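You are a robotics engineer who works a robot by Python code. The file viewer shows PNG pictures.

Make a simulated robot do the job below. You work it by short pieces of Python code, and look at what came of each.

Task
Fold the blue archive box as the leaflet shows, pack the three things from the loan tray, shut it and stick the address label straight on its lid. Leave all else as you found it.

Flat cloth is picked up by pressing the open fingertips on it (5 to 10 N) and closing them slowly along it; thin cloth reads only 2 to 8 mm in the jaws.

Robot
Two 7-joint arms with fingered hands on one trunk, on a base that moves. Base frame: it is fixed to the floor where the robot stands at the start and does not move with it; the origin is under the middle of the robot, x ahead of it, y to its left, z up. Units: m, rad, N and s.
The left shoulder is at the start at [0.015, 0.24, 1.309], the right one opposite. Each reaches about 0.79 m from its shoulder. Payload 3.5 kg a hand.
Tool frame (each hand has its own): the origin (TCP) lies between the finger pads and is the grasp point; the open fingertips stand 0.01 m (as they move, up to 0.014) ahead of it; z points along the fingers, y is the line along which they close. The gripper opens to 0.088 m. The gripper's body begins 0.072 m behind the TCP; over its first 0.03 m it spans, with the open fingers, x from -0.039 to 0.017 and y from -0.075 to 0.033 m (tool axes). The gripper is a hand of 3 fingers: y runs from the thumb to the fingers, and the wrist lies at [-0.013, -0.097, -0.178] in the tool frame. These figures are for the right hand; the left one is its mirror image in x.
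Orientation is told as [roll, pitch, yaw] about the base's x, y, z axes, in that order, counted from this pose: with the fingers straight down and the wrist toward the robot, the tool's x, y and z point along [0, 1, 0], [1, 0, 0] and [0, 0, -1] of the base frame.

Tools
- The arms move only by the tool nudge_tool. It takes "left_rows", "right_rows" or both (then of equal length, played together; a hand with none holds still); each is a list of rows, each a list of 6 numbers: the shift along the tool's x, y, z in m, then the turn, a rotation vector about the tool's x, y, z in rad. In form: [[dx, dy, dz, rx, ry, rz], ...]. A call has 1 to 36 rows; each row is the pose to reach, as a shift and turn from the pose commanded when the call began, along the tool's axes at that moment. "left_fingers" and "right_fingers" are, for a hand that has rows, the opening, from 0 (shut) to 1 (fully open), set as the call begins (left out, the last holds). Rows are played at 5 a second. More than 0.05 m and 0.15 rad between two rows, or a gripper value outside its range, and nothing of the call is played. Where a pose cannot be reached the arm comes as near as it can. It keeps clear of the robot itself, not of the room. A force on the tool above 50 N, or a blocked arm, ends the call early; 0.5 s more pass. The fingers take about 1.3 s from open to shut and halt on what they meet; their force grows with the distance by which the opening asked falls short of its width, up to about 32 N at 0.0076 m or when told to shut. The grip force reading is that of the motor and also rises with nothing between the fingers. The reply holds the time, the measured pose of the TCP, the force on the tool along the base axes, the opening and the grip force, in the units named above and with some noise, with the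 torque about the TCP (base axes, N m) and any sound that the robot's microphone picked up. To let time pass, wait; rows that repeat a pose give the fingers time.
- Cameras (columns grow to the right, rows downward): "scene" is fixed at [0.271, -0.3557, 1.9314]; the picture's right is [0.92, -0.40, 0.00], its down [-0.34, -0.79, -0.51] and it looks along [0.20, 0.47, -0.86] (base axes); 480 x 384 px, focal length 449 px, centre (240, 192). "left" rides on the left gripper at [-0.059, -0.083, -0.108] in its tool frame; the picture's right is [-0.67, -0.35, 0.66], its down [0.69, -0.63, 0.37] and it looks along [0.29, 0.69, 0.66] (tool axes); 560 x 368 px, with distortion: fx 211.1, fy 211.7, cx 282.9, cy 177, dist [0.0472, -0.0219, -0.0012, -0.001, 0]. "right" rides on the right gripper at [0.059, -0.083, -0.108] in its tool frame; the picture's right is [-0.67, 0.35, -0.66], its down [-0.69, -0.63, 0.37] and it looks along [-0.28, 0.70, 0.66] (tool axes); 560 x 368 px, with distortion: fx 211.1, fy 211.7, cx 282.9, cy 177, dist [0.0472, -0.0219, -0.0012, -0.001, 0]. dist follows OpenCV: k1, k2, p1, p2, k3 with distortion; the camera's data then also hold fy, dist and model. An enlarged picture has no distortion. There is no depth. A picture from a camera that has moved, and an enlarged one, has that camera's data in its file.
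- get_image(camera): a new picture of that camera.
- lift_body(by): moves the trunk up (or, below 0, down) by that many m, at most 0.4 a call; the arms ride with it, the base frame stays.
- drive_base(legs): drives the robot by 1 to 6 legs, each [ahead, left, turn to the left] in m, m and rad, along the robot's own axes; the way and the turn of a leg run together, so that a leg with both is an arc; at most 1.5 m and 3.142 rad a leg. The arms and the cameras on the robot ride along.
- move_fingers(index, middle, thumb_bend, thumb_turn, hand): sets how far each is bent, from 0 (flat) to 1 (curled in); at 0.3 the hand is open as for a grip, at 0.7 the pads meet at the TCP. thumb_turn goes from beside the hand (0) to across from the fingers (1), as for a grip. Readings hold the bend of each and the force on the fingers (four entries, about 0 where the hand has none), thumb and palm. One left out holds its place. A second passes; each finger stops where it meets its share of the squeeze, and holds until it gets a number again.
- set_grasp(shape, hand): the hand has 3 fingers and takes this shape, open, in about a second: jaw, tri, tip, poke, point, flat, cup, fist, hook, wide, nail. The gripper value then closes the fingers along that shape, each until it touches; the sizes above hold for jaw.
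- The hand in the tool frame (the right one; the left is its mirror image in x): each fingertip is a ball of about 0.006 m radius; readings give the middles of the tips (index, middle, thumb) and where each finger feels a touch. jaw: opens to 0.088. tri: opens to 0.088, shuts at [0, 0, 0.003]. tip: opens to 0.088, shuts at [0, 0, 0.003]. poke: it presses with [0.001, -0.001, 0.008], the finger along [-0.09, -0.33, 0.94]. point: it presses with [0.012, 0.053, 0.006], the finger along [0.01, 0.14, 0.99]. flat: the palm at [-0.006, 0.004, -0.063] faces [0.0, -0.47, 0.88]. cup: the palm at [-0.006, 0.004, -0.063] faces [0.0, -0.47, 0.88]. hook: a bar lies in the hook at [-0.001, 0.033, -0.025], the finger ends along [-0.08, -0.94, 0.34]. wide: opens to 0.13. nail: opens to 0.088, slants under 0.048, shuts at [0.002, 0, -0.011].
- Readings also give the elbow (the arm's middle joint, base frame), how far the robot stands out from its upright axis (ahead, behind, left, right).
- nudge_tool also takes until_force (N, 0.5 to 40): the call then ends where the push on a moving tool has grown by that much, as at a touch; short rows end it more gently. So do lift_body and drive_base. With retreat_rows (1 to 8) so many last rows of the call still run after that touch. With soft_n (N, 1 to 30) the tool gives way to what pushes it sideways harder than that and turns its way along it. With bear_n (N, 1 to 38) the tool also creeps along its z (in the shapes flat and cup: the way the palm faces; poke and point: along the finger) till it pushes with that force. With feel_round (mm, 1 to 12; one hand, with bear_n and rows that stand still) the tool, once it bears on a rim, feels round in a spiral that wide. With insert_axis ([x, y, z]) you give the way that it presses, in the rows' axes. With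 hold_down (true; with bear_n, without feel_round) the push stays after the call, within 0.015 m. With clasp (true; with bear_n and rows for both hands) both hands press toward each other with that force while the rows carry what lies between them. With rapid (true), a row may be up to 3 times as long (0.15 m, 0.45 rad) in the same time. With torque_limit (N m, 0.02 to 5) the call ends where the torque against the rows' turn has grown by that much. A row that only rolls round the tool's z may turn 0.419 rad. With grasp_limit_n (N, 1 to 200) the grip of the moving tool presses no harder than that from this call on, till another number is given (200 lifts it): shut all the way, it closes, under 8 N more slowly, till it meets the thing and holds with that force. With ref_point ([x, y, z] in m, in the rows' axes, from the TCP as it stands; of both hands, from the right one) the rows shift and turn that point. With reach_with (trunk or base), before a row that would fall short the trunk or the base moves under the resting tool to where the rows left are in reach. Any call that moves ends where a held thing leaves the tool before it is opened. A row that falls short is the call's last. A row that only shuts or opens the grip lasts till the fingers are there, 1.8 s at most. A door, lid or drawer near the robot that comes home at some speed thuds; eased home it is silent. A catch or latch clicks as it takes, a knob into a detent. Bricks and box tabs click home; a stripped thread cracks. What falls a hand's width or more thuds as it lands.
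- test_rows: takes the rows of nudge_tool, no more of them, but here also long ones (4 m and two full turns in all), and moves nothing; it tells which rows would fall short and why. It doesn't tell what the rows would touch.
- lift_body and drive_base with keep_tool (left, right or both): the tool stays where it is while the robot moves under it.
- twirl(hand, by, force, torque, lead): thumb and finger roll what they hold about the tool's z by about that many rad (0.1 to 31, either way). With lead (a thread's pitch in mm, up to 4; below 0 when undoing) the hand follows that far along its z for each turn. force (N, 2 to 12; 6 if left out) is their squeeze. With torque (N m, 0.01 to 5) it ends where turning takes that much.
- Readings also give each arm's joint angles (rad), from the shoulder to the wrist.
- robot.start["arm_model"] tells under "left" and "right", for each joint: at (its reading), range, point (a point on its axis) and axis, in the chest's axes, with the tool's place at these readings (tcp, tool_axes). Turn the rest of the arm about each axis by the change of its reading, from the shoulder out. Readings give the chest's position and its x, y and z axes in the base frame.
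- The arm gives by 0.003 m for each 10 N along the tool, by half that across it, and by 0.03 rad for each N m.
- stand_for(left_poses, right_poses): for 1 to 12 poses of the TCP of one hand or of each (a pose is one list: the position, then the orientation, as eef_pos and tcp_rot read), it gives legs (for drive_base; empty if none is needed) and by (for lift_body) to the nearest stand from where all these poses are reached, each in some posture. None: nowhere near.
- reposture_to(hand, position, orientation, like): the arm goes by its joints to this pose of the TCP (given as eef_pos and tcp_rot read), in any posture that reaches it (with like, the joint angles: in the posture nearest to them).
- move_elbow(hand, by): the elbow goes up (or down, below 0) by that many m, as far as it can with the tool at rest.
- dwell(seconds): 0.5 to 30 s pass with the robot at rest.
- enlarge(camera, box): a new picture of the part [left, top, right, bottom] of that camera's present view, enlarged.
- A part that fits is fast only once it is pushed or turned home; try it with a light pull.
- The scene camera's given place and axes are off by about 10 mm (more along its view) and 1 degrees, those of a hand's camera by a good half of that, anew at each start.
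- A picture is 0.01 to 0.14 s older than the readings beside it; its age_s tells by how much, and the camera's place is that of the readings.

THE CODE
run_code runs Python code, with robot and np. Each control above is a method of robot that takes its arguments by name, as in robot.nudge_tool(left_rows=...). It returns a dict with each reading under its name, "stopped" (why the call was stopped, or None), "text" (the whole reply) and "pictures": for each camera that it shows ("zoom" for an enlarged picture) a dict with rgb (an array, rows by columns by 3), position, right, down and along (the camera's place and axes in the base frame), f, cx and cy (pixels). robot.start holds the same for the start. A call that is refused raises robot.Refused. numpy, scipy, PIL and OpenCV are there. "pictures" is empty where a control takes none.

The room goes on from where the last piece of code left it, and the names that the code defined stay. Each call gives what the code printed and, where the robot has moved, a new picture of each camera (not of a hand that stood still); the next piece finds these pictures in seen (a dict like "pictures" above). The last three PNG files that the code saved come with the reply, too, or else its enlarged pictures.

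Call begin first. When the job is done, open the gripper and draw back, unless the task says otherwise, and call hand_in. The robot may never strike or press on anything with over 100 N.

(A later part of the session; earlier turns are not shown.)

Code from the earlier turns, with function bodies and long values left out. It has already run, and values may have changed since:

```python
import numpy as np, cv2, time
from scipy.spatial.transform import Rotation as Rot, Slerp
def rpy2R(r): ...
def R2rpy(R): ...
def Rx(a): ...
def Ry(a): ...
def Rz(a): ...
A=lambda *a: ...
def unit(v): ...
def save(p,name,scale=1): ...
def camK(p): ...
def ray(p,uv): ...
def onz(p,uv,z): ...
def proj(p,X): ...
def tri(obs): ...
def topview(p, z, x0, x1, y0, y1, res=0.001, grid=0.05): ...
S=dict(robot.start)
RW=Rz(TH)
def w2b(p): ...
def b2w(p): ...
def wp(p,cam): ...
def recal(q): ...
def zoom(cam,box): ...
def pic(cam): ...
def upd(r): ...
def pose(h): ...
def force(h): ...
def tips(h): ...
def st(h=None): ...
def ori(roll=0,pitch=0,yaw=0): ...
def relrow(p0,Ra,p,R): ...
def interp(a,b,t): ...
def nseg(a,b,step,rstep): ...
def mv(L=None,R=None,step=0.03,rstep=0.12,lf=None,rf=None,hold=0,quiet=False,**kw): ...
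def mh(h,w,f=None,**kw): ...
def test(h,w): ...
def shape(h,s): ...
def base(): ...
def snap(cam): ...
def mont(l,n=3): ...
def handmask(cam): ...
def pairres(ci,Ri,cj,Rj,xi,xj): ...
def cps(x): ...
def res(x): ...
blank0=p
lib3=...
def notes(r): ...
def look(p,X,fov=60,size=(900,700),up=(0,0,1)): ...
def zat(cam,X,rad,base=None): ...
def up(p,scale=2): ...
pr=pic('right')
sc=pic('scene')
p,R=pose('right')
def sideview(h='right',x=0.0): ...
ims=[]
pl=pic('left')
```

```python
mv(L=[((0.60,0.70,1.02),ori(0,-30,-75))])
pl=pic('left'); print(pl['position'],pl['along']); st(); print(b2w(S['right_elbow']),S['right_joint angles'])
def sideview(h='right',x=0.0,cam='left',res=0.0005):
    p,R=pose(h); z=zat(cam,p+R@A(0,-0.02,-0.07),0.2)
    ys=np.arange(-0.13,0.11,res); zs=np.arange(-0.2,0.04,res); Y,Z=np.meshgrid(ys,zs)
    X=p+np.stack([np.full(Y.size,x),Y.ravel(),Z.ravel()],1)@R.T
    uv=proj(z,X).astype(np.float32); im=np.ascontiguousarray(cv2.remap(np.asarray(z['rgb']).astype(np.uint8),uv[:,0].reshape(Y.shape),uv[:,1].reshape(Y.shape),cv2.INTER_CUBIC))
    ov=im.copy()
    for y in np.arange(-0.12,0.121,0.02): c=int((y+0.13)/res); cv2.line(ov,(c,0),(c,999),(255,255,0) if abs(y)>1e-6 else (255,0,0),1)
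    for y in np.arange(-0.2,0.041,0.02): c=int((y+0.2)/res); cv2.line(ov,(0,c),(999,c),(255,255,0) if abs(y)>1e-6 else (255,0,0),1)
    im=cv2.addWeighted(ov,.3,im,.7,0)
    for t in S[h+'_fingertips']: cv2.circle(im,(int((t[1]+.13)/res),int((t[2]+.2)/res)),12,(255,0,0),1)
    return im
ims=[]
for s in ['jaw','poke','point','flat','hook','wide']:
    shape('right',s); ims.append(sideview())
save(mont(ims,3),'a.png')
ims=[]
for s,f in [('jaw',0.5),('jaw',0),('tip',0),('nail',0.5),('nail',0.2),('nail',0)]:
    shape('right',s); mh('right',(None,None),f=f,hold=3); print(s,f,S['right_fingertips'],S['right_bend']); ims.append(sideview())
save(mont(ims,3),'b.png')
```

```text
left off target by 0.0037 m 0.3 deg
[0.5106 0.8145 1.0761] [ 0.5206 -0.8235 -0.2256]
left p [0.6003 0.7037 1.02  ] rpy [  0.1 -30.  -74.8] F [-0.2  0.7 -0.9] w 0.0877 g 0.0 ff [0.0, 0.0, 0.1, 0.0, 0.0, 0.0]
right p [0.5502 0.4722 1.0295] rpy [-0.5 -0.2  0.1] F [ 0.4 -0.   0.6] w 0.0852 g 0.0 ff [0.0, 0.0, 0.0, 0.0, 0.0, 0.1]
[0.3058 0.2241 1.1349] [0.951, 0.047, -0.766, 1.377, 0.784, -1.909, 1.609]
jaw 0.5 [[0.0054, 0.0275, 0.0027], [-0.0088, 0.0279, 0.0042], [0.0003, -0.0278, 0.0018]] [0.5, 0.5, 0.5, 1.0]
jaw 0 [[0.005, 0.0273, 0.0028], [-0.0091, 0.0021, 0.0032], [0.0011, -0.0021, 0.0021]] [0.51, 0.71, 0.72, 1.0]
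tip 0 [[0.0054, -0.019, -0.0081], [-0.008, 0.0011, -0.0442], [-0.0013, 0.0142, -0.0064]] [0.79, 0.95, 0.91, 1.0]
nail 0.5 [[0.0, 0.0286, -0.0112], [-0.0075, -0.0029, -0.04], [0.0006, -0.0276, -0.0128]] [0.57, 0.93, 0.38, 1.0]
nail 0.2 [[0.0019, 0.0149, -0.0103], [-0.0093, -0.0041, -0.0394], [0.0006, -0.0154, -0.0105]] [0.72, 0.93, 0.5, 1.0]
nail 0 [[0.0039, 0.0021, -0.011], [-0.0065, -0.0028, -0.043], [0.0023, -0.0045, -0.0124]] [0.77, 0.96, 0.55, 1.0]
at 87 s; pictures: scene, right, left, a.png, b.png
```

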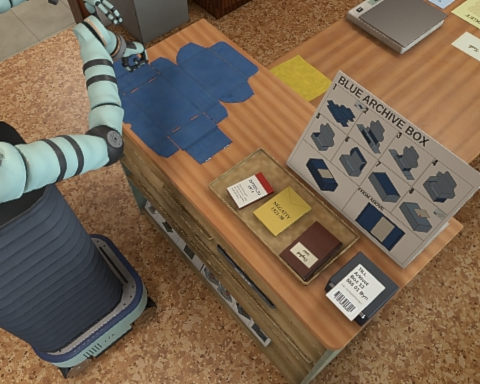

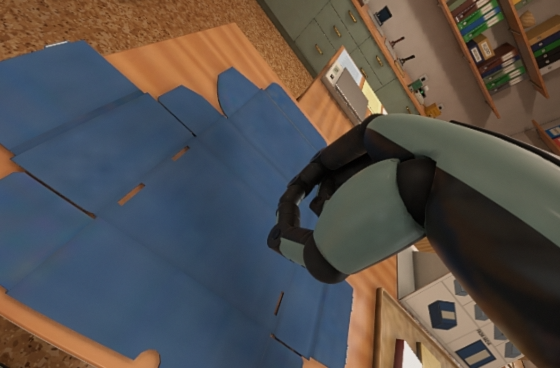

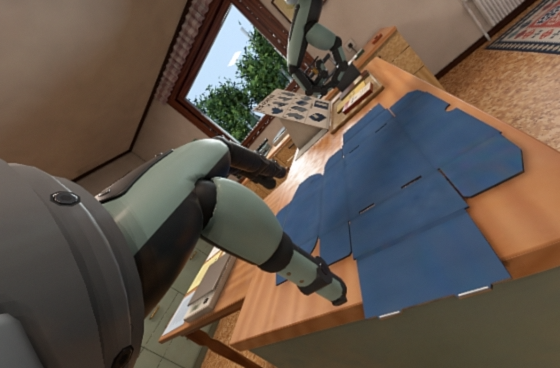

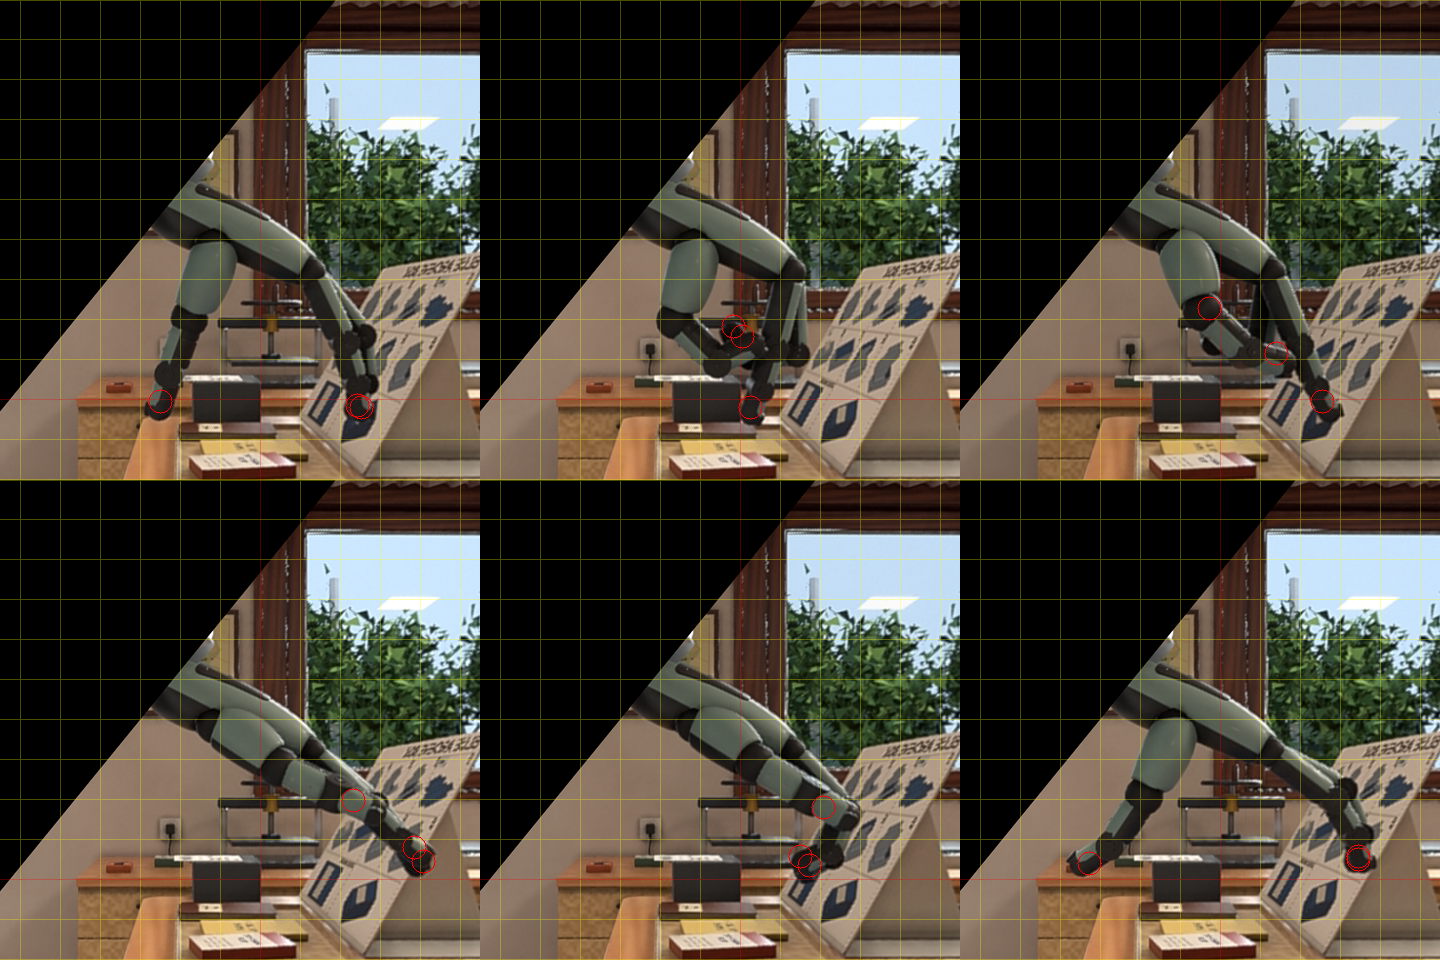

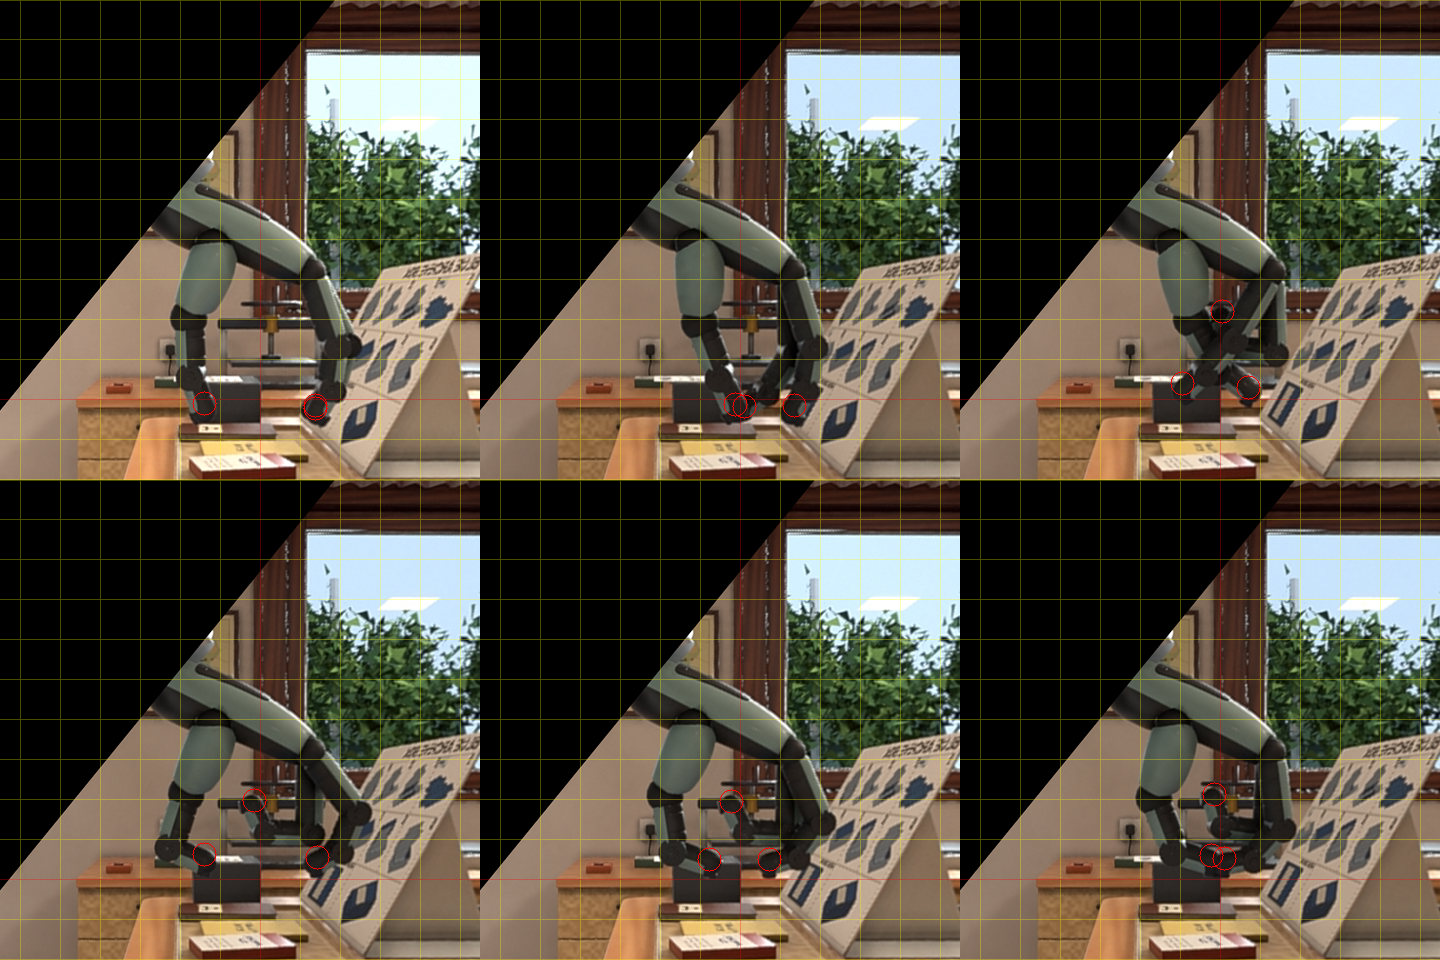

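```python
shape('right','jaw')
lib4=r'''
AM=robot.start['arm_model']
def rodr(a,t):
    K=np.array([[0,-a[2],a[1]],[a[2],0,-a[0]],[-a[1],a[0],0]]); return np.eye(3)+np.sin(t)*K+(1-np.cos(t))*K@K
_AM={}
for h in AM:
    m=AM[h]; T=np.array(m['tool_axes']).T; u,s,vt=np.linalg.svd(T)
    _AM[h]=(np.array(m['at']),np.array(m['point']),np.array([unit(a) for a in m['axis']]),np.array(m['tcp']),u@vt,np.array(m['range']))
def chest():
    return b2w(S['chest position']), RW.T@np.array(S['chest axes']).T
def fk(h,q,ch=None):
    at,P,Ax,tcp,T,rg=_AM[h]; t,R=ch or chest(); pts=[]; axs=[]
    for i in range(7):
        pts.append(t+R@P[i]); axs.append(R@Ax[i])
        Ri=rodr(Ax[i],q[i]-at[i]); t=t+R@(P[i]-Ri@P[i]); R=R@Ri
    return t+R@tcp,R@T,np.array(pts),np.array(axs)
def ik(h,p,Rt,q0,ch=None,it=60):
    rg=_AM[h][5]; q=np.array(q0,float); ch=ch or chest()
    for k in range(it):
        x,R,P,Ax=fk(h,q,ch); e=np.r_[np.array(p)-x,0.25*Rot.from_matrix(Rt@R.T).as_rotvec()]
        if np.linalg.norm(e)<3e-4: break
        J=np.r_[np.cross(Ax,x-P).T,0.25*Ax.T]
        dq=J.T@np.linalg.solve(J@J.T+4e-4*np.eye(6),e)
        lock=((q<=rg[:,0]+0.031)&(dq<0))|((q>=rg[:,1]-0.031)&(dq>0))
        if lock.any():
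            J[:,lock]=0; dq=J.T@np.linalg.solve(J@J.T+4e-4*np.eye(6),e)
        dq*=min(1,0.4/np.abs(dq).max()); q=np.clip(q+dq,rg[:,0]+0.03,rg[:,1]-0.03)
    return q,np.linalg.norm(e),P
def chat(u,v,dz=0,yaw=0):
    R=Rz(yaw)@Ry(0.92); return (A(u,v,1.309+dz)+Rz(yaw)@A(-0.026,0,0),R)
def iks(h,p,Rt,ch=None,n=8,seed=0):
    rg=_AM[h][5]; rng=np.random.default_rng(seed); out=[]
    for k in range(n):
        q0=_AM[h][0]+(rng.normal(size=7)*A(.5,.4,.5,.4,.8,.6,.8) if k else 0)
        q,e,P=ik(h,p,Rt,np.clip(q0,rg[:,0]+.1,rg[:,1]-.1),ch)
        if e<1e-3: out.append((min((q-rg[:,0]).min(),(rg[:,1]-q).min()),q,P[3]))
    return sorted(out,key=lambda o:-o[0])
def elbow(h): return b2w(S[h+'_elbow'])
'''
open('/workdir/lib4.py','w').write(lib4); exec(lib4)
for h in ('left','right'):
    x,R,P,Ax=fk(h,S[h+'_joint angles']); print(x,pose(h)[0],np.degrees(Rot.from_matrix(R.T@pose(h)[1]).magnitude()),P[3],elbow(h))
print(chest(),chat(*base()[0]))
def blade(tip,yaw,down,h='right',roll=0):
    R=Rz(yaw)@Ry(down)@Rx(roll)@ori(0,-47,0); return np.array(tip)-R@A(0,0.079,-0.012),R
T=[('left',(0.55,0.46,0.89),ori(0,0,-90)),('left',(0.55,0.46,0.89),ori(0,0,-60)),('right',*blade((0.42,0.40,0.87),45,0)),('right',*blade((0.42,0.40,0.87),60,0)),('right',*blade((0.5,0.42,0.93),45,20)),('left',*blade((0.68,0.68,0.87),-90,0)),('left',*blade((0.68,0.68,0.87),-60,0)),('right',(0.58,0.33,0.91),ori(0,0,90)),('left',(0.75,0.44,1.05),ori(0,0,-90))]
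for ch in [(0.03,0.41,0),(0.03,0.41,-0.12),(0.11,0.41,0),(0.11,0.41,-0.12),(0.11,0.41,-0.22)]:
    print(ch,[('%.2f'%o[0][0] if o else '-') for o in [iks(h,p,R,chat(*ch)) for h,p,R in T]])
```

```text
[0.6002 0.7022 1.0219] [0.6013 0.7032 1.019 ] 0.1359377180191114 [0.2931 0.8016 1.1785] [0.2905 0.8006 1.1768]
[0.5485 0.4701 1.0317] [0.551  0.4722 1.0294] 0.03557648192502281 [0.3066 0.2211 1.1378] [0.3058 0.2241 1.1349]
(array([0.0104, 0.415 , 1.3048]), array([[ 0.9998,  0.005 ,  0.0199],
       [-0.0051,  0.9999,  0.0014],
       [-0.0199, -0.0015,  0.9998]])) (array([0.008 , 0.4121, 1.309 ]), array([[ 0.9999,  0.    ,  0.0161],
       [ 0.    ,  1.    ,  0.    ],
       [-0.0161,  0.    ,  0.9999]]))
(0.03, 0.41, 0) ['0.66', '0.92', '0.90', '0.97', '0.85', '-', '-', '0.46', '-']
(0.03, 0.41, -0.12) ['0.83', '1.07', '0.67', '0.80', '0.50', '-', '-', '0.84', '-']
(0.11, 0.41, 0) ['0.87', '0.96', '0.97', '1.06', '0.63', '-', '-', '0.95', '-']
(0.11, 0.41, -0.12) ['0.93', '0.72', '0.52', '0.61', '0.27', '-', '-', '0.94', '-']
(0.11, 0.41, -0.22) ['0.83', '0.62', '0.18', '0.27', '0.05', '-', '0.86', '0.79', '-']
at 88 s; pictures: scene, right
```

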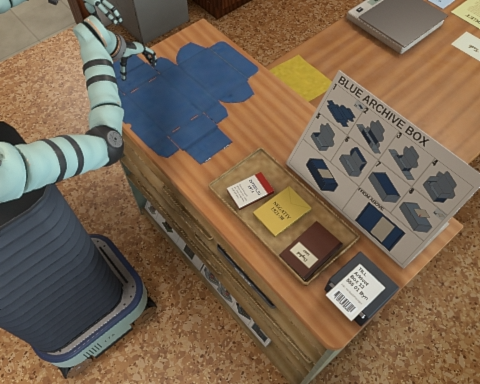

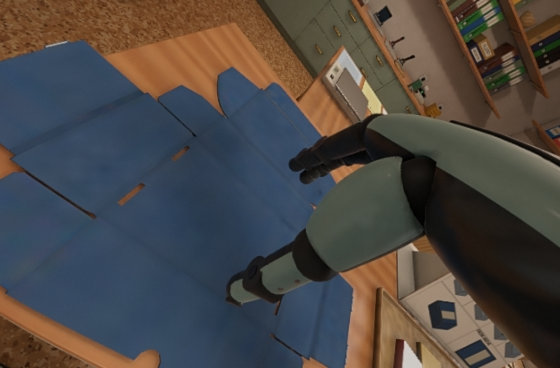

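```python
mv(R=[((0.42,0.12,1.06),ori(0,0,30))],L=[((0.55,0.62,1.05),ori(0,0,-75))],rf=1,lf=1)
upd(robot.drive_base(legs=[[0.06,0.02,0.007]])); upd(robot.lift_body(by=-0.04)); print(base()); st()
mv(L=[((0.60,0.46,0.98),ori(0,0,-90)),((0.60,0.46,0.905),ori(0,0,-90))])
st('left'); print(tips('left'))
r=mv(L=((0.60,0.46,0.875),None),step=0.003,until_force=3); st('left'); print(tips('left'))
```

```text
left off target by 0.0041 m 0.2 deg
   right off target by 0.0040 m 0.6 deg
(array([0.0924, 0.4355]), np.float64(-0.008054776300571831))
left p [0.6058 0.6399 1.0132] rpy [ -0.2   0.  -74.7] F [ 0.8 -0.5  0.1] w 0.0877 g 0.1 ff [0.0, 0.0, 0.0, 0.1, 0.0, 0.0]
right p [0.4796 0.1416 1.0169] rpy [ 0.5 -0.3 30.2] F [-0.1  1.1  0.4] w 0.082 g 0.2 ff [0.0, 0.0, 0.0, 0.1, 0.0, 0.1]
left p [0.6012 0.461  0.9028] rpy [ -0.2  -0.2 -90. ] F [0.5 0.3 0.9] w 0.0877 g 0.0 ff [0.1, 0.0, 0.1, 0.1, 0.1, 0.0]
[[0.596  0.4121 0.9007]
 [0.6102 0.4113 0.9002]
 [0.6011 0.5106 0.9008]]
  > stopped in row 6 (left hand): the force on the tool changed by as much as was asked; the commanded pose now lies on the row's line, as far along as the tool got
   left off target by 0.0191 m 0.1 deg
left p [0.6015 0.4618 0.8939] rpy [ -0.2  -0.3 -90. ] F [0.3 0.1 0.2] w 0.0875 g 0.0 ff [0.1, 0.6, 0.0, 0.0, 0.0, 0.0]
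[[0.5964 0.4129 0.8919]
 [0.6106 0.4121 0.8913]
 [0.6014 0.5114 0.8919]]
at 101 s; pictures: scene, right, left
```

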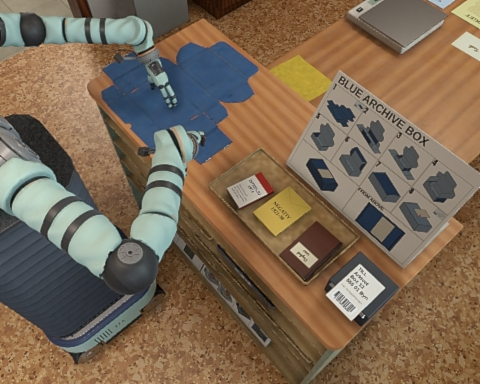

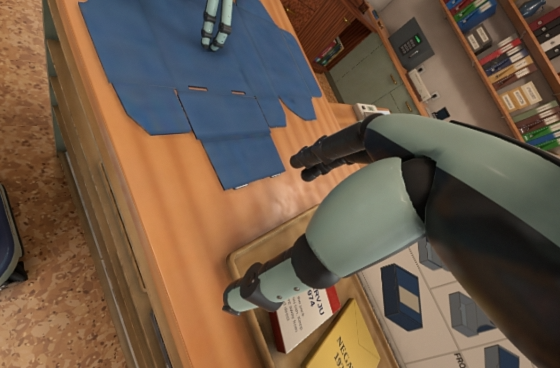

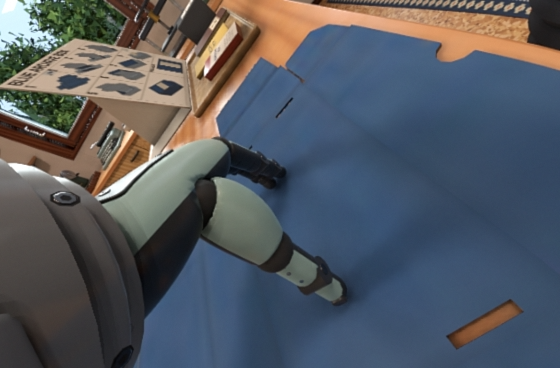

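```python
r=mv(L=(None,None),hold=5,bear_n=8); st('left'); print(tips('left'))
p,R=pose('left')
r=mv(L=(p+A(-0.055,0,0),None),step=0.006,bear_n=8,hold=2,hold_down=True); st('left'); print(tips('left'))
print(S['right_fingertips'],S['right_bend'])
pr=pic('right')
save(topview(pr,0.882,0.35,0.96,0.14,0.74,res=0.0008,grid=0.05),'a.png')
```

```text
left p [0.602  0.4611 0.8919] rpy [  0.1  -0.7 -90. ] F [-0.2  1.4  8.3] w 0.0873 g 0.0 ff [0.0, 8.2, 0.0, 0.0, 0.2, 0.0]
[[0.597  0.4122 0.8902]
 [0.6112 0.4114 0.8897]
 [0.6019 0.5107 0.8895]]
left p [0.5473 0.4613 0.8916] rpy [  0.2  -0.9 -89.6] F [ 2.5 -0.3  9.5] w 0.0874 g 0.0 ff [0.0, 8.7, 0.0, 0.1, 0.2, 0.0]
[[0.5426 0.4124 0.89  ]
 [0.5568 0.4117 0.8896]
 [0.5468 0.5109 0.8891]]
[[0.0052, 0.0507, 0.0017], [-0.01, 0.05, 0.0031], [-0.0003, -0.0498, 0.0012]] [0.3, 0.3, 0.35, 0.97]
at 105 s; pictures: scene, left, a.png
```

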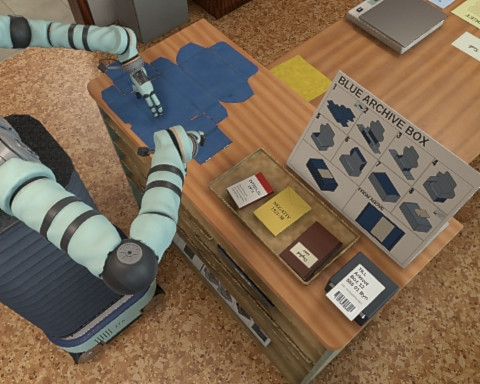

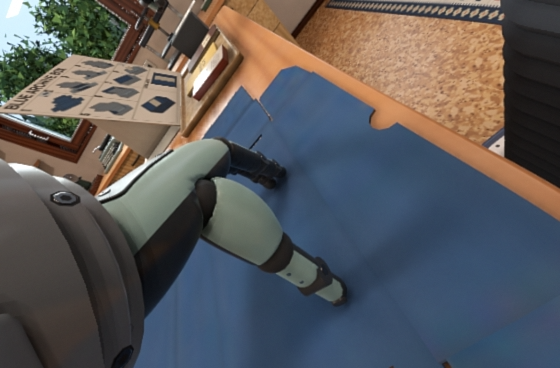

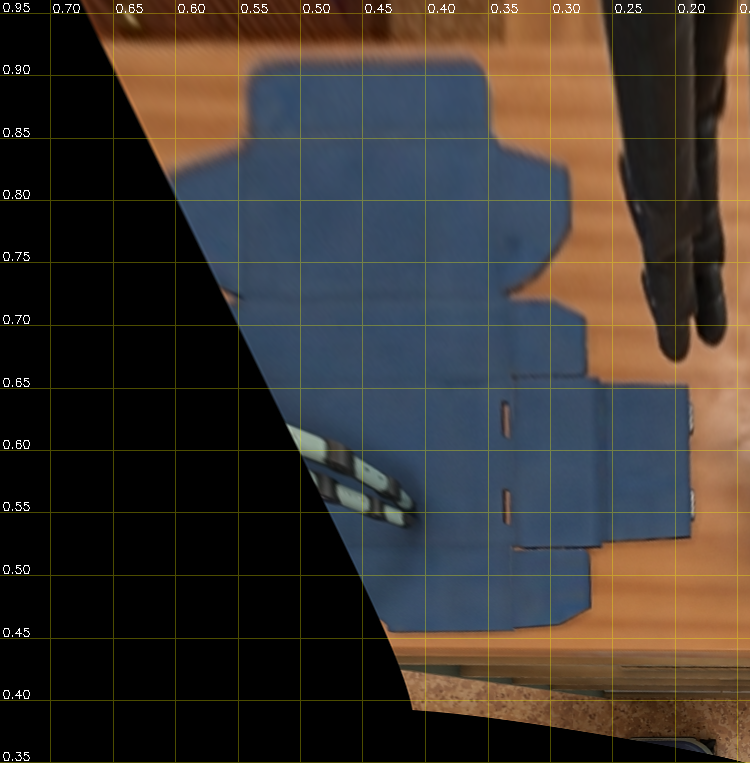

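```python
def fing(h,i=None,m=None,tb=None,tt=None):
    a={k:float(v) for k,v in dict(index=i,middle=m,thumb_bend=tb,thumb_turn=tt).items() if v is not None}
    r=upd(robot.move_fingers(hand=h,**a)); return np.array(S[h+'_fingertips'])
def tl(h): return np.array(S[h+'_fingertips'])
p,R=pose('left'); mv(L=(p+A(0,0,0.04),ori(0,0,-90)))
for a in [(0.05,0.05,0,0.9),(0.1,0.1,0,1.0),(0.0,0.0,0,0.8),(0.08,0.08,0.05,0.85)]:
    print(a,fing('left',*a).ravel(),S['left_bend'])
mv(R=[((0.47,0.22,1.0),ori(0,-20,50))])
save(zat('right',pose('left')[0]+A(0,0,0.02),0.15),'a.png',2)
```

```text
left off target by 0.0049 m 0.8 deg
(0.05, 0.05, 0, 0.9) [-0.0084  0.07   -0.0099  0.0102  0.0848 -0.0109 -0.0143 -0.0668 -0.0073] [0.11, 0.05, 0.03, 0.88]
(0.1, 0.1, 0, 1.0) [-0.0082  0.0718 -0.0116  0.0103  0.0781 -0.0069 -0.001  -0.0659 -0.0055] [0.1, 0.1, 0.04, 0.96]
(0.0, 0.0, 0, 0.8) [-0.0102  0.0811 -0.0215  0.0103  0.0893 -0.0161 -0.0265 -0.0652 -0.0093] [0.0, 0.0, 0.1, 0.83]
(0.08, 0.08, 0.05, 0.85) [-0.0092  0.0737 -0.0123  0.0102  0.0791 -0.0084 -0.0198 -0.064  -0.0074] [0.08, 0.08, 0.09, 0.81]
at 112 s; pictures: scene, right, left, a.png
```

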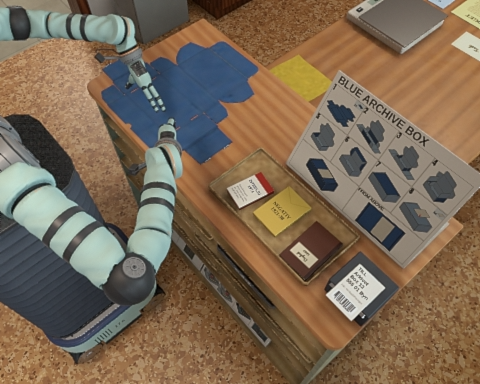

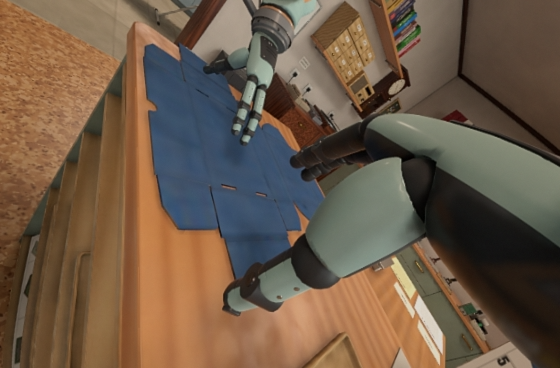

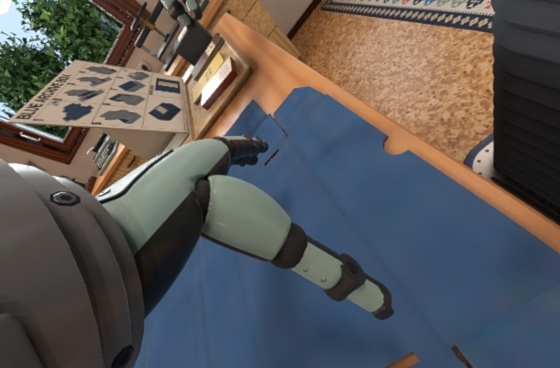

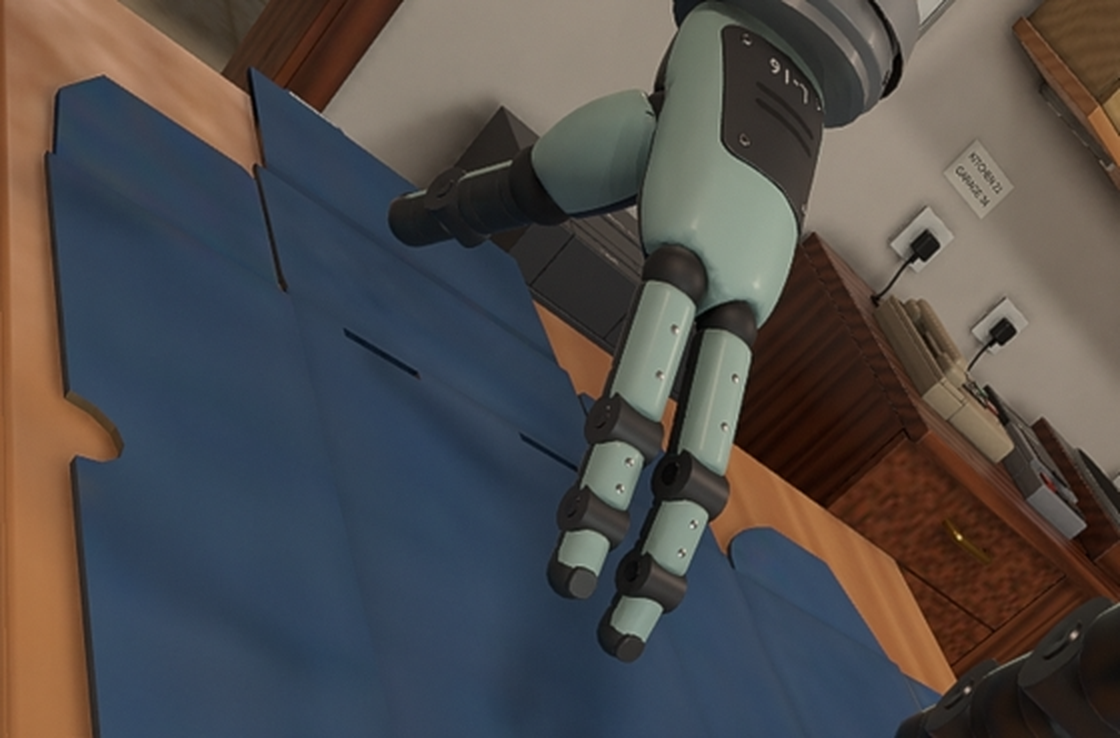

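```python
print(fing('left',0.13,0.10,0.0,0.97))
def level(h,R):
    t=tl(h)@R.T; f=t[0] if t[0,2]<t[1,2] else t[1]; d=f-t[2]
    ax=unit(np.cross(d,[0,0,1])); ang=np.arctan2(d[2],np.linalg.norm(d[:2]))
    return Rot.from_rotvec(-ax*ang).as_matrix()@R
ZB=0.883
def spreadpose(h,u,v,yaw,dz):
    R=level(h,ori(0,0,yaw)); t=tl(h)@R.T; mid=(t[2]+(t[0]+t[1])/2)/2; mid[2]=t[2,2]
    return A(u,v,ZB+0.007+dz)-mid,R
mv(L=[spreadpose('left',0.60,0.445,-90,0.04),spreadpose('left',0.60,0.445,-90,0.012)]); print(tips('left'))
mv(L=spreadpose('left',0.60,0.445,-90,-0.01),step=0.003,until_force=3); print(tips('left')); st('left')
r=mv(L=(None,None),hold=5,bear_n=8); st('left'); print(tips('left'))
p,R=pose('left')
r=mv(L=(p+A(-0.02,0,0),None),step=0.004,bear_n=8,hold=2,hold_down=True); st('left'); print(tips('left'))
pr=pic('right')
save(topview(pr,0.882,0.35,0.96,0.14,0.74,res=0.0008,grid=0.05),'a.png')
```

```text
[[-0.0081  0.0693 -0.0093]
 [ 0.0111  0.077  -0.006 ]
 [-0.0056 -0.0657 -0.0054]]
[[0.5934 0.3796 0.9056]
 [0.6109 0.3708 0.9015]
 [0.5965 0.5147 0.903 ]]
  > stopped in row 8 (left hand): the force on the tool changed by as much as was asked; the commanded pose now lies on the row's line, as far along as the tool got
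   left off target by 0.0082 m 0.4 deg
[[0.5954 0.3789 0.8917]
 [0.6127 0.3697 0.8888]
 [0.599  0.5134 0.889 ]]
left p [0.6034 0.4482 0.8828] rpy [  0.2   0.3 -89.9] F [ 0.2 -0.4  2.3] w 0.1191 g 2.0 ff [0.1, 0.6, 0.1, 0.0, 1.9, 0.1]
   left off target by 0.0040 m 0.3 deg
left p [0.6034 0.4489 0.8788] rpy [  0.3   0.1 -89.8] F [-0.3 -0.8  4.1] w 0.1178 g 1.7 ff [0.8, 2.6, 0.1, 0.1, 0.2, 0.0]
[[0.5955 0.3795 0.888 ]
 [0.6128 0.3723 0.8879]
 [0.6294 0.5076 0.8891]]
left p [0.5827 0.4465 0.8795] rpy [  0.3  -1.  -90.3] F [-3.5 -0.5 10.3] w 0.1169 g 5.0 ff [2.2, 7.8, 0.0, 0.0, 0.2, 0.1]
[[0.5732 0.3794 0.8879]
 [0.6006 0.3688 0.8867]
 [0.6113 0.5058 0.89  ]]
at 120 s; pictures: scene, left, a.png
```

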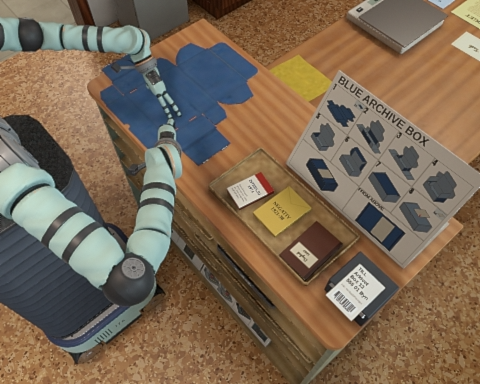

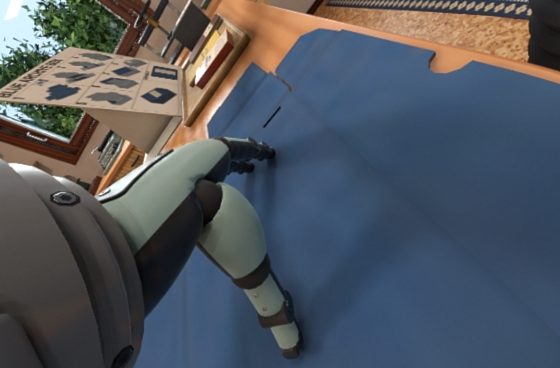

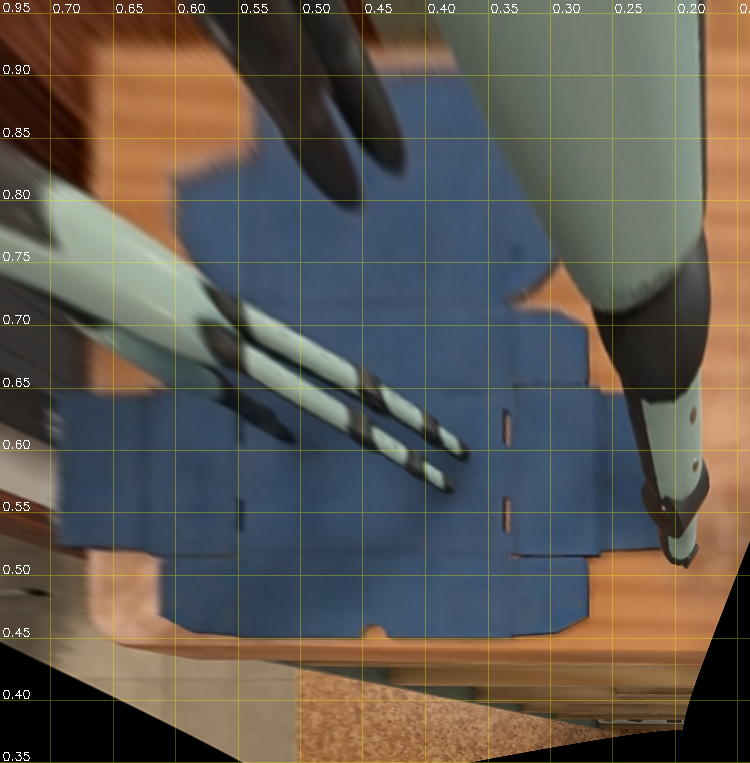

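```python
p,R=pose('left'); mv(L=(p+A(0,0,0.05),None))
print(fing('left',0.12,0.12,0.3,0.25))
def padpose(h,X,R):
    t=tl(h)@R.T; mid=(t[0]+t[1])/2; mid[2]=min(t[0,2],t[1,2]); return np.array(X)-mid,R
def level2(h,R):
    # roll about the horizontal finger direction so that index and middle tips are equally high
    t=tl(h)@R.T; f=R@A(0,0.7,0.7); f[2]=0; f=unit(f)
    best=min(np.arange(-25,25,0.5),key=lambda a:abs((Rot.from_rotvec(f*np.radians(a)).as_matrix()@(t[0]-t[1]))[2]))
    return Rot.from_rotvec(f*np.radians(best)).as_matrix()@R
mv(R=[((0.44,0.16,1.0),ori(0,-20,50))])
Rl=level2('left',ori(0,0,-10)); print(np.degrees(R2rpy(Rl)))
mv(L=[padpose('left',(0.635,0.445,0.93),Rl),padpose('left',(0.635,0.445,0.90),Rl)]); print(tips('left'))
mv(L=padpose('left',(0.635,0.445,0.88),Rl),step=0.003,until_force=4); print(tips('left')); st('left')
r=mv(L=(None,None),hold=4,bear_n=6); st('left'); print(tips('left'))
p,R=pose('left')
r=mv(L=(p+A(-0.03,0,0),None),step=0.004,bear_n=6,hold=2,hold_down=True); st('left'); print(tips('left'))
pr=pic('right')
save(topview(pr,0.882,0.35,0.96,0.14,0.74,res=0.0008,grid=0.05),'a.png')
```

```text
left off target by 0.0056 m 1.3 deg
[[-0.0072  0.0672 -0.0076]
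 [ 0.0097  0.0745 -0.0051]
 [-0.0198 -0.0517  0.0003]]
[  8.5   0.  -10. ]
[[0.6303 0.4381 0.9001]
 [0.6404 0.4537 0.9   ]
 [0.5146 0.3795 0.9224]]
  > stopped in row 7 (left hand): the force on the tool changed by as much as was asked; the commanded pose now lies on the row's line, as far along as the tool got
   left off target by 0.0073 m 0.5 deg
[[0.6327 0.4344 0.8899]
 [0.6396 0.4506 0.8867]
 [0.5139 0.3792 0.9083]]
left p [0.5657 0.457  0.8808] rpy [  8.7  -0.4 -10.3] F [1.1 0.2 2.7] w 0.1183 g 0.9 ff [0.0, 2.8, 0.0, 0.0, 0.0, 0.0]
left p [0.5656 0.4577 0.8789] rpy [  8.6  -0.7 -10.1] F [-0.6  1.1  6.7] w 0.1203 g 3.0 ff [0.0, 6.7, 0.0, 0.1, 0.0, 0.1]
[[0.6352 0.4347 0.8912]
 [0.6419 0.4515 0.8851]
 [0.5139 0.3798 0.9064]]
left p [0.5356 0.4569 0.8788] rpy [  8.8  -1.2 -10.5] F [-0.3 -0.1  7.8] w 0.1191 g 4.0 ff [0.0, 8.2, 0.0, 0.0, 0.1, 0.1]
[[0.6038 0.4336 0.8895]
 [0.6123 0.4518 0.8867]
 [0.4831 0.3793 0.9057]]
at 132 s; pictures: scene, right, left, a.png
```

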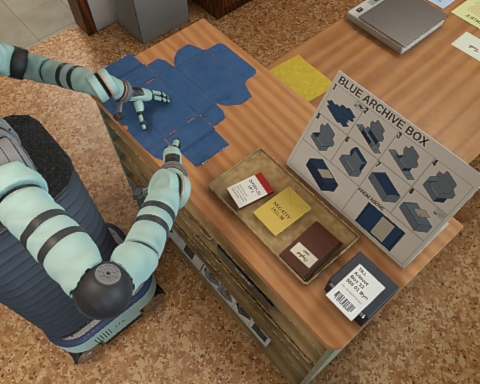

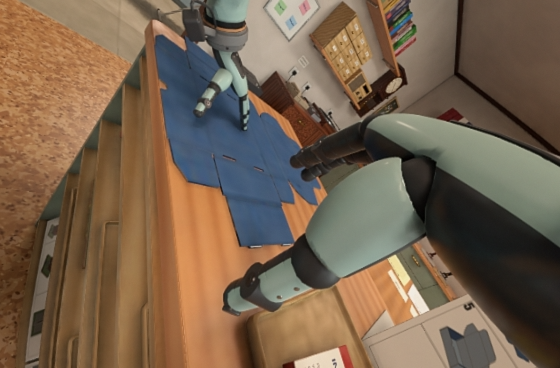

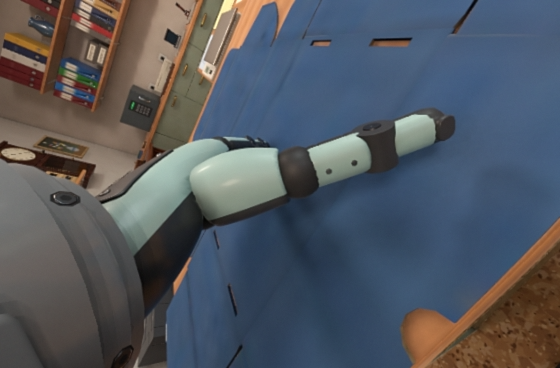

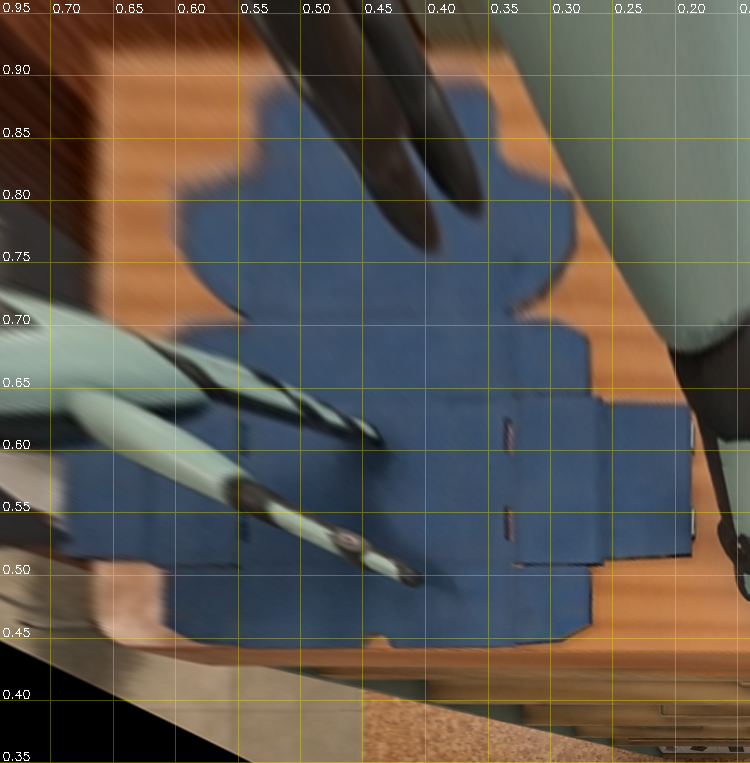

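```python
print(S['left_bend'])
p,R=pose('left'); mv(L=(p+A(0,0,0.03),None))
print(fing('left',0.12,0.12,0.3,0.25),S['left_bend'])
Rl=level2('left',ori(0,0,-10)); print(np.degrees(R2rpy(Rl)))
mv(L=[padpose('left',(0.63,0.445,0.92),Rl),padpose('left',(0.63,0.445,0.897),Rl)]); print(tips('left'))
mv(L=padpose('left',(0.63,0.445,0.88),Rl),step=0.002,until_force=2); print(tips('left')); st('left')
r=mv(L=(None,None),hold=3,bear_n=2.5); st('left'); print(tips('left'))
p,R=pose('left')
r=mv(L=(p+A(-0.03,0,0),None),step=0.004,bear_n=2.5); st('left'); print(tips('left'))
pr=pic('right')
save(topview(pr,0.882,0.35,0.96,0.14,0.74,res=0.0008,grid=0.05),'a.png')
```

```text
[0.09, 0.1, 0.34, 0.25]
   left off target by 0.0048 m 1.0 deg
[[-0.0079  0.07   -0.0102]
 [ 0.0096  0.076  -0.0047]
 [-0.0806 -0.0369 -0.0404]] [0.12, 0.12, 0.34, 0.25]
[ 17.5   0.  -10. ]
[[0.6252 0.438  0.8974]
 [0.6342 0.455  0.8973]
 [0.5067 0.3785 0.9048]]
  > stopped in row 7 (left hand): the force on the tool changed by as much as was asked; the commanded pose now lies on the row's line, as far along as the tool got
   left off target by 0.0080 m 0.4 deg
[[0.6256 0.437  0.8862]
 [0.6333 0.4525 0.8875]
 [0.5072 0.3768 0.8949]]
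left p [0.5586 0.4583 0.8806] rpy [17.4 -0.2 -9.7] F [ 0.7 -0.1  2.4] w 0.118 g 1.1 ff [2.0, 0.3, 0.0, 0.1, 0.0, 0.0]
left p [0.5573 0.458  0.8806] rpy [ 17.4  -0.5 -10.1] F [1.2 0.4 1.1] w 0.119 g 0.6 ff [0.4, 0.8, 0.1, 0.1, 0.0, 0.1]
[[0.6252 0.4348 0.8885]
 [0.6325 0.4519 0.8886]
 [0.5052 0.3769 0.8947]]
left p [0.5285 0.4585 0.879 ] rpy [ 17.4  -0.4 -10.3] F [ 1.8 -0.1  1.1] w 0.121 g 0.3 ff [0.0, 0.9, 0.0, 0.0, 0.0, 0.0]
[[0.6016 0.4297 0.8914]
 [0.6041 0.4533 0.8873]
 [0.4763 0.3775 0.8933]]
at 140 s; pictures: scene, left, a.png
```

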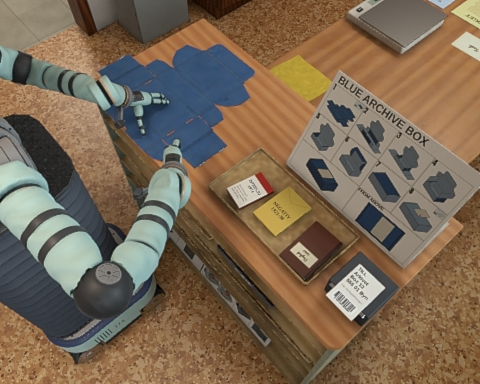

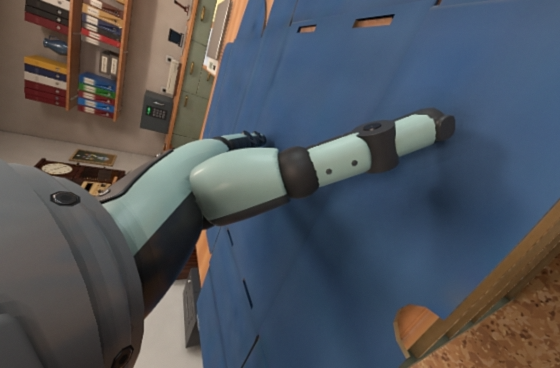

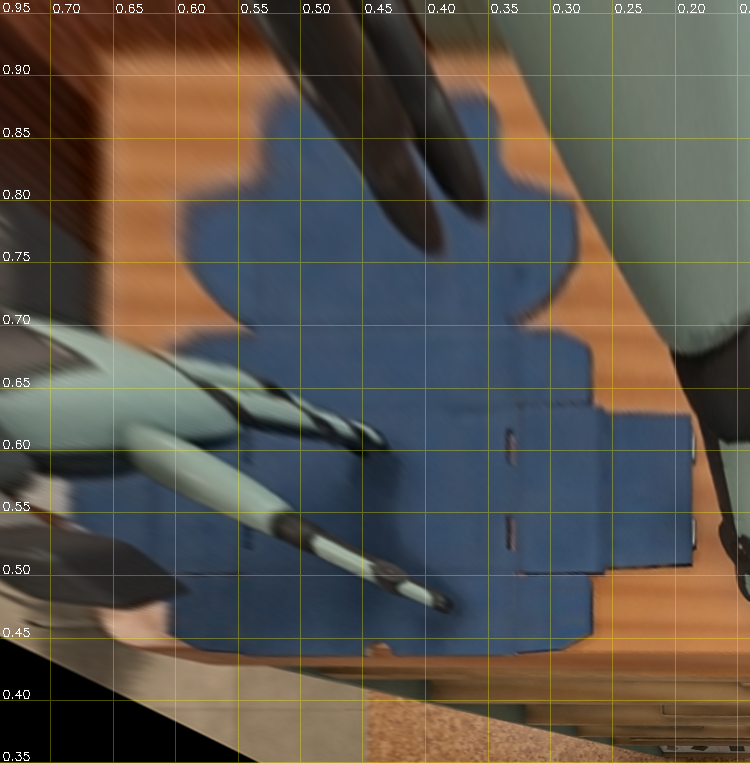

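```python
p,R=pose('left'); mv(L=[(p+A(0,0,0.06),None),((0.55,0.68,1.0),ori(0,0,-30))])
lib5=r'''
ZT=0.880; ZM=0.8815
a_,b_=0.0675,0.1118
# flat outlines in the blank frame (x depth, y left); hinge = (point, axis) so that + folds up
def _mir(P): return [(x,-y) for x,y in P]
PAN={}
PAN['base']=(None,None,[(-a_,-b_),(a_,-b_),(a_,b_),(-a_,b_)])
PAN['F']=('base',((-a_,0),(0,1)),[(-a_,-.110),(-.1345,-.110),(-.1345,-.01),(-.127,-.007),(-.124,0),(-.127,.007),(-.1345,.01),(-.1345,.110),(-a_,.110)])
PAN['B']=('base',((a_,0),(0,-1)),[(a_,-.110),(.134,-.110),(.134,.110),(a_,.110)])
PAN['lid']=('B',((.134,0),(0,-1)),[(.134,-.1025),(.263,-.1025),(.263,.1025),(.134,.1025)])
PAN['tuck']=('lid',((.263,0),(0,-1)),[(.263,-.0975),(.304,-.0975),(.318,-.092),(.324,-.078),(.324,.078),(.318,.092),(.304,.0975),(.263,.0975)])
for s,n in ((1,'L'),(-1,'R')):
    m=(lambda P:P) if s>0 else _mir
    PAN['eF'+n]=('F',((0,s*.110),(s,0)),m([(-.069,.110),(-.069,.168),(-.073,.172),(-.116,.172),(-.130,.147),(-.132,.110)]))
    PAN['eB'+n]=('B',((0,s*.110),(s,0)),m([(.069,.110),(.069,.168),(.073,.172),(.116,.172),(.130,.147),(.132,.110)]))
    PAN['o'+n]=('base',((0,s*b_),(s,0)),m([(-.067,b_),(-.067,.1818),(.067,.1818),(.067,b_)]))
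    PAN['s'+n]=('o'+n,((0,s*.1818),(s,0)),m([(-.063,.1818),(-.063,.188),(.063,.188),(.063,.1818)]))
    PAN['i'+n]=('s'+n,((0,s*.188),(s,0)),m([(-.063,.188),(-.0605,.2538),(-.046,.2538),(-.046,.257),(-.024,.257),(-.024,.2538),(.024,.2538),(.024,.257),(.046,.257),(.046,.2538),(.0605,.2538),(.063,.188)]))
    PAN['d'+n]=('lid',((0,s*.1025),(s,0)),m([(.136,.1025),(.141,.120),(.152,.135),(.17,.149),(.192,.161),(.236,.161),(.256,.1025)]))
BOX=dict(u=0.5893,v=0.4419,psi=0.67); ANG={k:0. for k in PAN if k!='base'}
def frames(B=None,an=None):
    B=B or BOX; an={**ANG,**(an or {})}
    T={'base':(Rz(B['psi'])@Ry(B.get('pitch',0))@Rx(B.get('roll',0)),A(B['u'],B['v'],B.get('z',ZM)))}
    for k,(par,hg,P) in PAN.items():
        if par is None: continue
        R,t=T[par]; c=A(*hg[0],0); Rh=rodr(A(*hg[1],0),np.radians(an[k]))
        T[k]=(R@Rh,t+R@(c-Rh@c))
    return T
def pt(k,x,y,z=0,an=None,B=None):
    R,t=frames(B,an)[k]; return t+R@A(x,y,z)
def bx(x,y,z=0): return pt('base',x,y,z)
def outl(k,T,dens=0.004,z=0):
    P=np.array(PAN[k][2]); Q=[]
    for i in range(len(P)):
        p,q=P[i],P[(i+1)%len(P)]; n=max(1,int(np.linalg.norm(q-p)/dens))
        Q+=[p+(q-p)*j/n for j in range(n)]
    Q=np.c_[np.array(Q),np.full(len(Q),z)]; R,t=T[k]; return t+Q@R.T
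def overlay(p,keys=None,an=None,B=None,scale=2,pts=None):
    q=up(p,scale) if scale!=1 else p; im=np.ascontiguousarray(q['rgb']).copy(); T=frames(B,an)
    for k in (keys or PAN):
        for uv in proj(q,outl(k,T)):
            if uv[0]>-999: cv2.circle(im,(int(round(uv[0])),int(round(uv[1]))),1,(255,255,0),-1)
    if pts is not None:
        for uv in proj(q,np.array(pts)):
            if uv[0]>-999: cv2.circle(im,(int(round(uv[0])),int(round(uv[1]))),4,(255,0,0),1)
    return im
def bluemask(p):
    im=np.asarray(p['rgb']).astype(np.float32); return (im[...,2]-im[...,0])/(im.sum(2)+10)
def fitflat(pics,keys,iters=3,srch=0.012):
    """fit u,v,psi from the blue/wood edges of panels that lie flat"""
    from scipy.optimize import least_squares
    from scipy.ndimage import map_coordinates
    for it in range(iters):
        T=frames(); obs=[]
        for p in pics:
            m=bluemask(p); rgb=np.asarray(p['rgb']).astype(float); wood=(rgb[...,0]-rgb[...,2])/(rgb.sum(2)+10)
            for k in keys:
                P=np.array(PAN[k][2]); cen=P.mean(0); R,t=T[k]
                for i in range(len(P)):
                    a,b=P[i],P[(i+1)%len(P)]; L=np.linalg.norm(b-a)
                    if L<0.02: continue
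                    n=A(-(b-a)[1],(b-a)[0])/L; n*=np.sign(n@(a-cen))
                    for f in np.linspace(0.15,0.85,int(L/0.008)):
                        c=a+(b-a)*f; ss=np.arange(-srch,srch,0.0003)
                        uv=proj(p,t+np.c_[c+ss[:,None]*n,np.zeros(len(ss))]@R.T)
                        if uv.min()<1 or uv[:,0].max()>m.shape[1]-2 or uv[:,1].max()>m.shape[0]-2: continue
                        val=map_coordinates(m,[uv[:,1],uv[:,0]],order=1)
                        if val[:3].mean()<0.12 or val[-3:].mean()>-0.08: continue
                        j=np.argmax(val<(val[:3].mean()+val[-3:].mean())/2+0.03)
                        obs.append((k,c,n,(t+R@A(*(c+ss[j]*n),0))))
        def rs(x):
            T2=frames(dict(u=x[0],v=x[1],psi=x[2]))
            return np.array([((T2[k][0].T@(X-T2[k][1]))[:2]-c)@n-x[3] for k,c,n,X in obs])
        s=least_squares(rs,[BOX['u'],BOX['v'],BOX['psi'],0],loss='cauchy',f_scale=0.001,x_scale=[.001,.001,.3,.001])
        BOX.update(u=float(s.x[0]),v=float(s.x[1]),psi=float(s.x[2])); srch=max(0.005,srch/2)
    print('fit',{k:round(v,4) for k,v in BOX.items()},len(obs),'grow %.4f'%s.x[3],'med %.4f'%np.median(abs(s.fun)))
'''
open('/workdir/lib5.py','w').write(lib5); exec(lib5)
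fitflat([blank0],list(PAN)); save(overlay(blank0),'a.png')
BOX['u']-=0.022
ps=zoom('scene',[85,30,265,174]); pl=pic('left')
fitflat([ps],list(PAN)); fitflat([pl],list(PAN)); fitflat([ps,pl],list(PAN)); save(overlay(ps),'b.png'); save(overlay(pl),'c.png')
```

```text
fit {'u': 0.5897, 'v': 0.4423, 'psi': 0.6219} 197 grow -0.0001 med 0.0004
fit {'u': 0.5715, 'v': 0.4425, 'psi': 0.0195} 185 grow -0.0001 med 0.0004
fit {'u': 0.5714, 'v': 0.4441, 'psi': 0.1676} 49 grow -0.0008 med 0.0005
fit {'u': 0.5714, 'v': 0.4425, 'psi': 0.0354} 234 grow -0.0001 med 0.0004
at 143 s; pictures: scene, left, a.png, b.png, c.png
```

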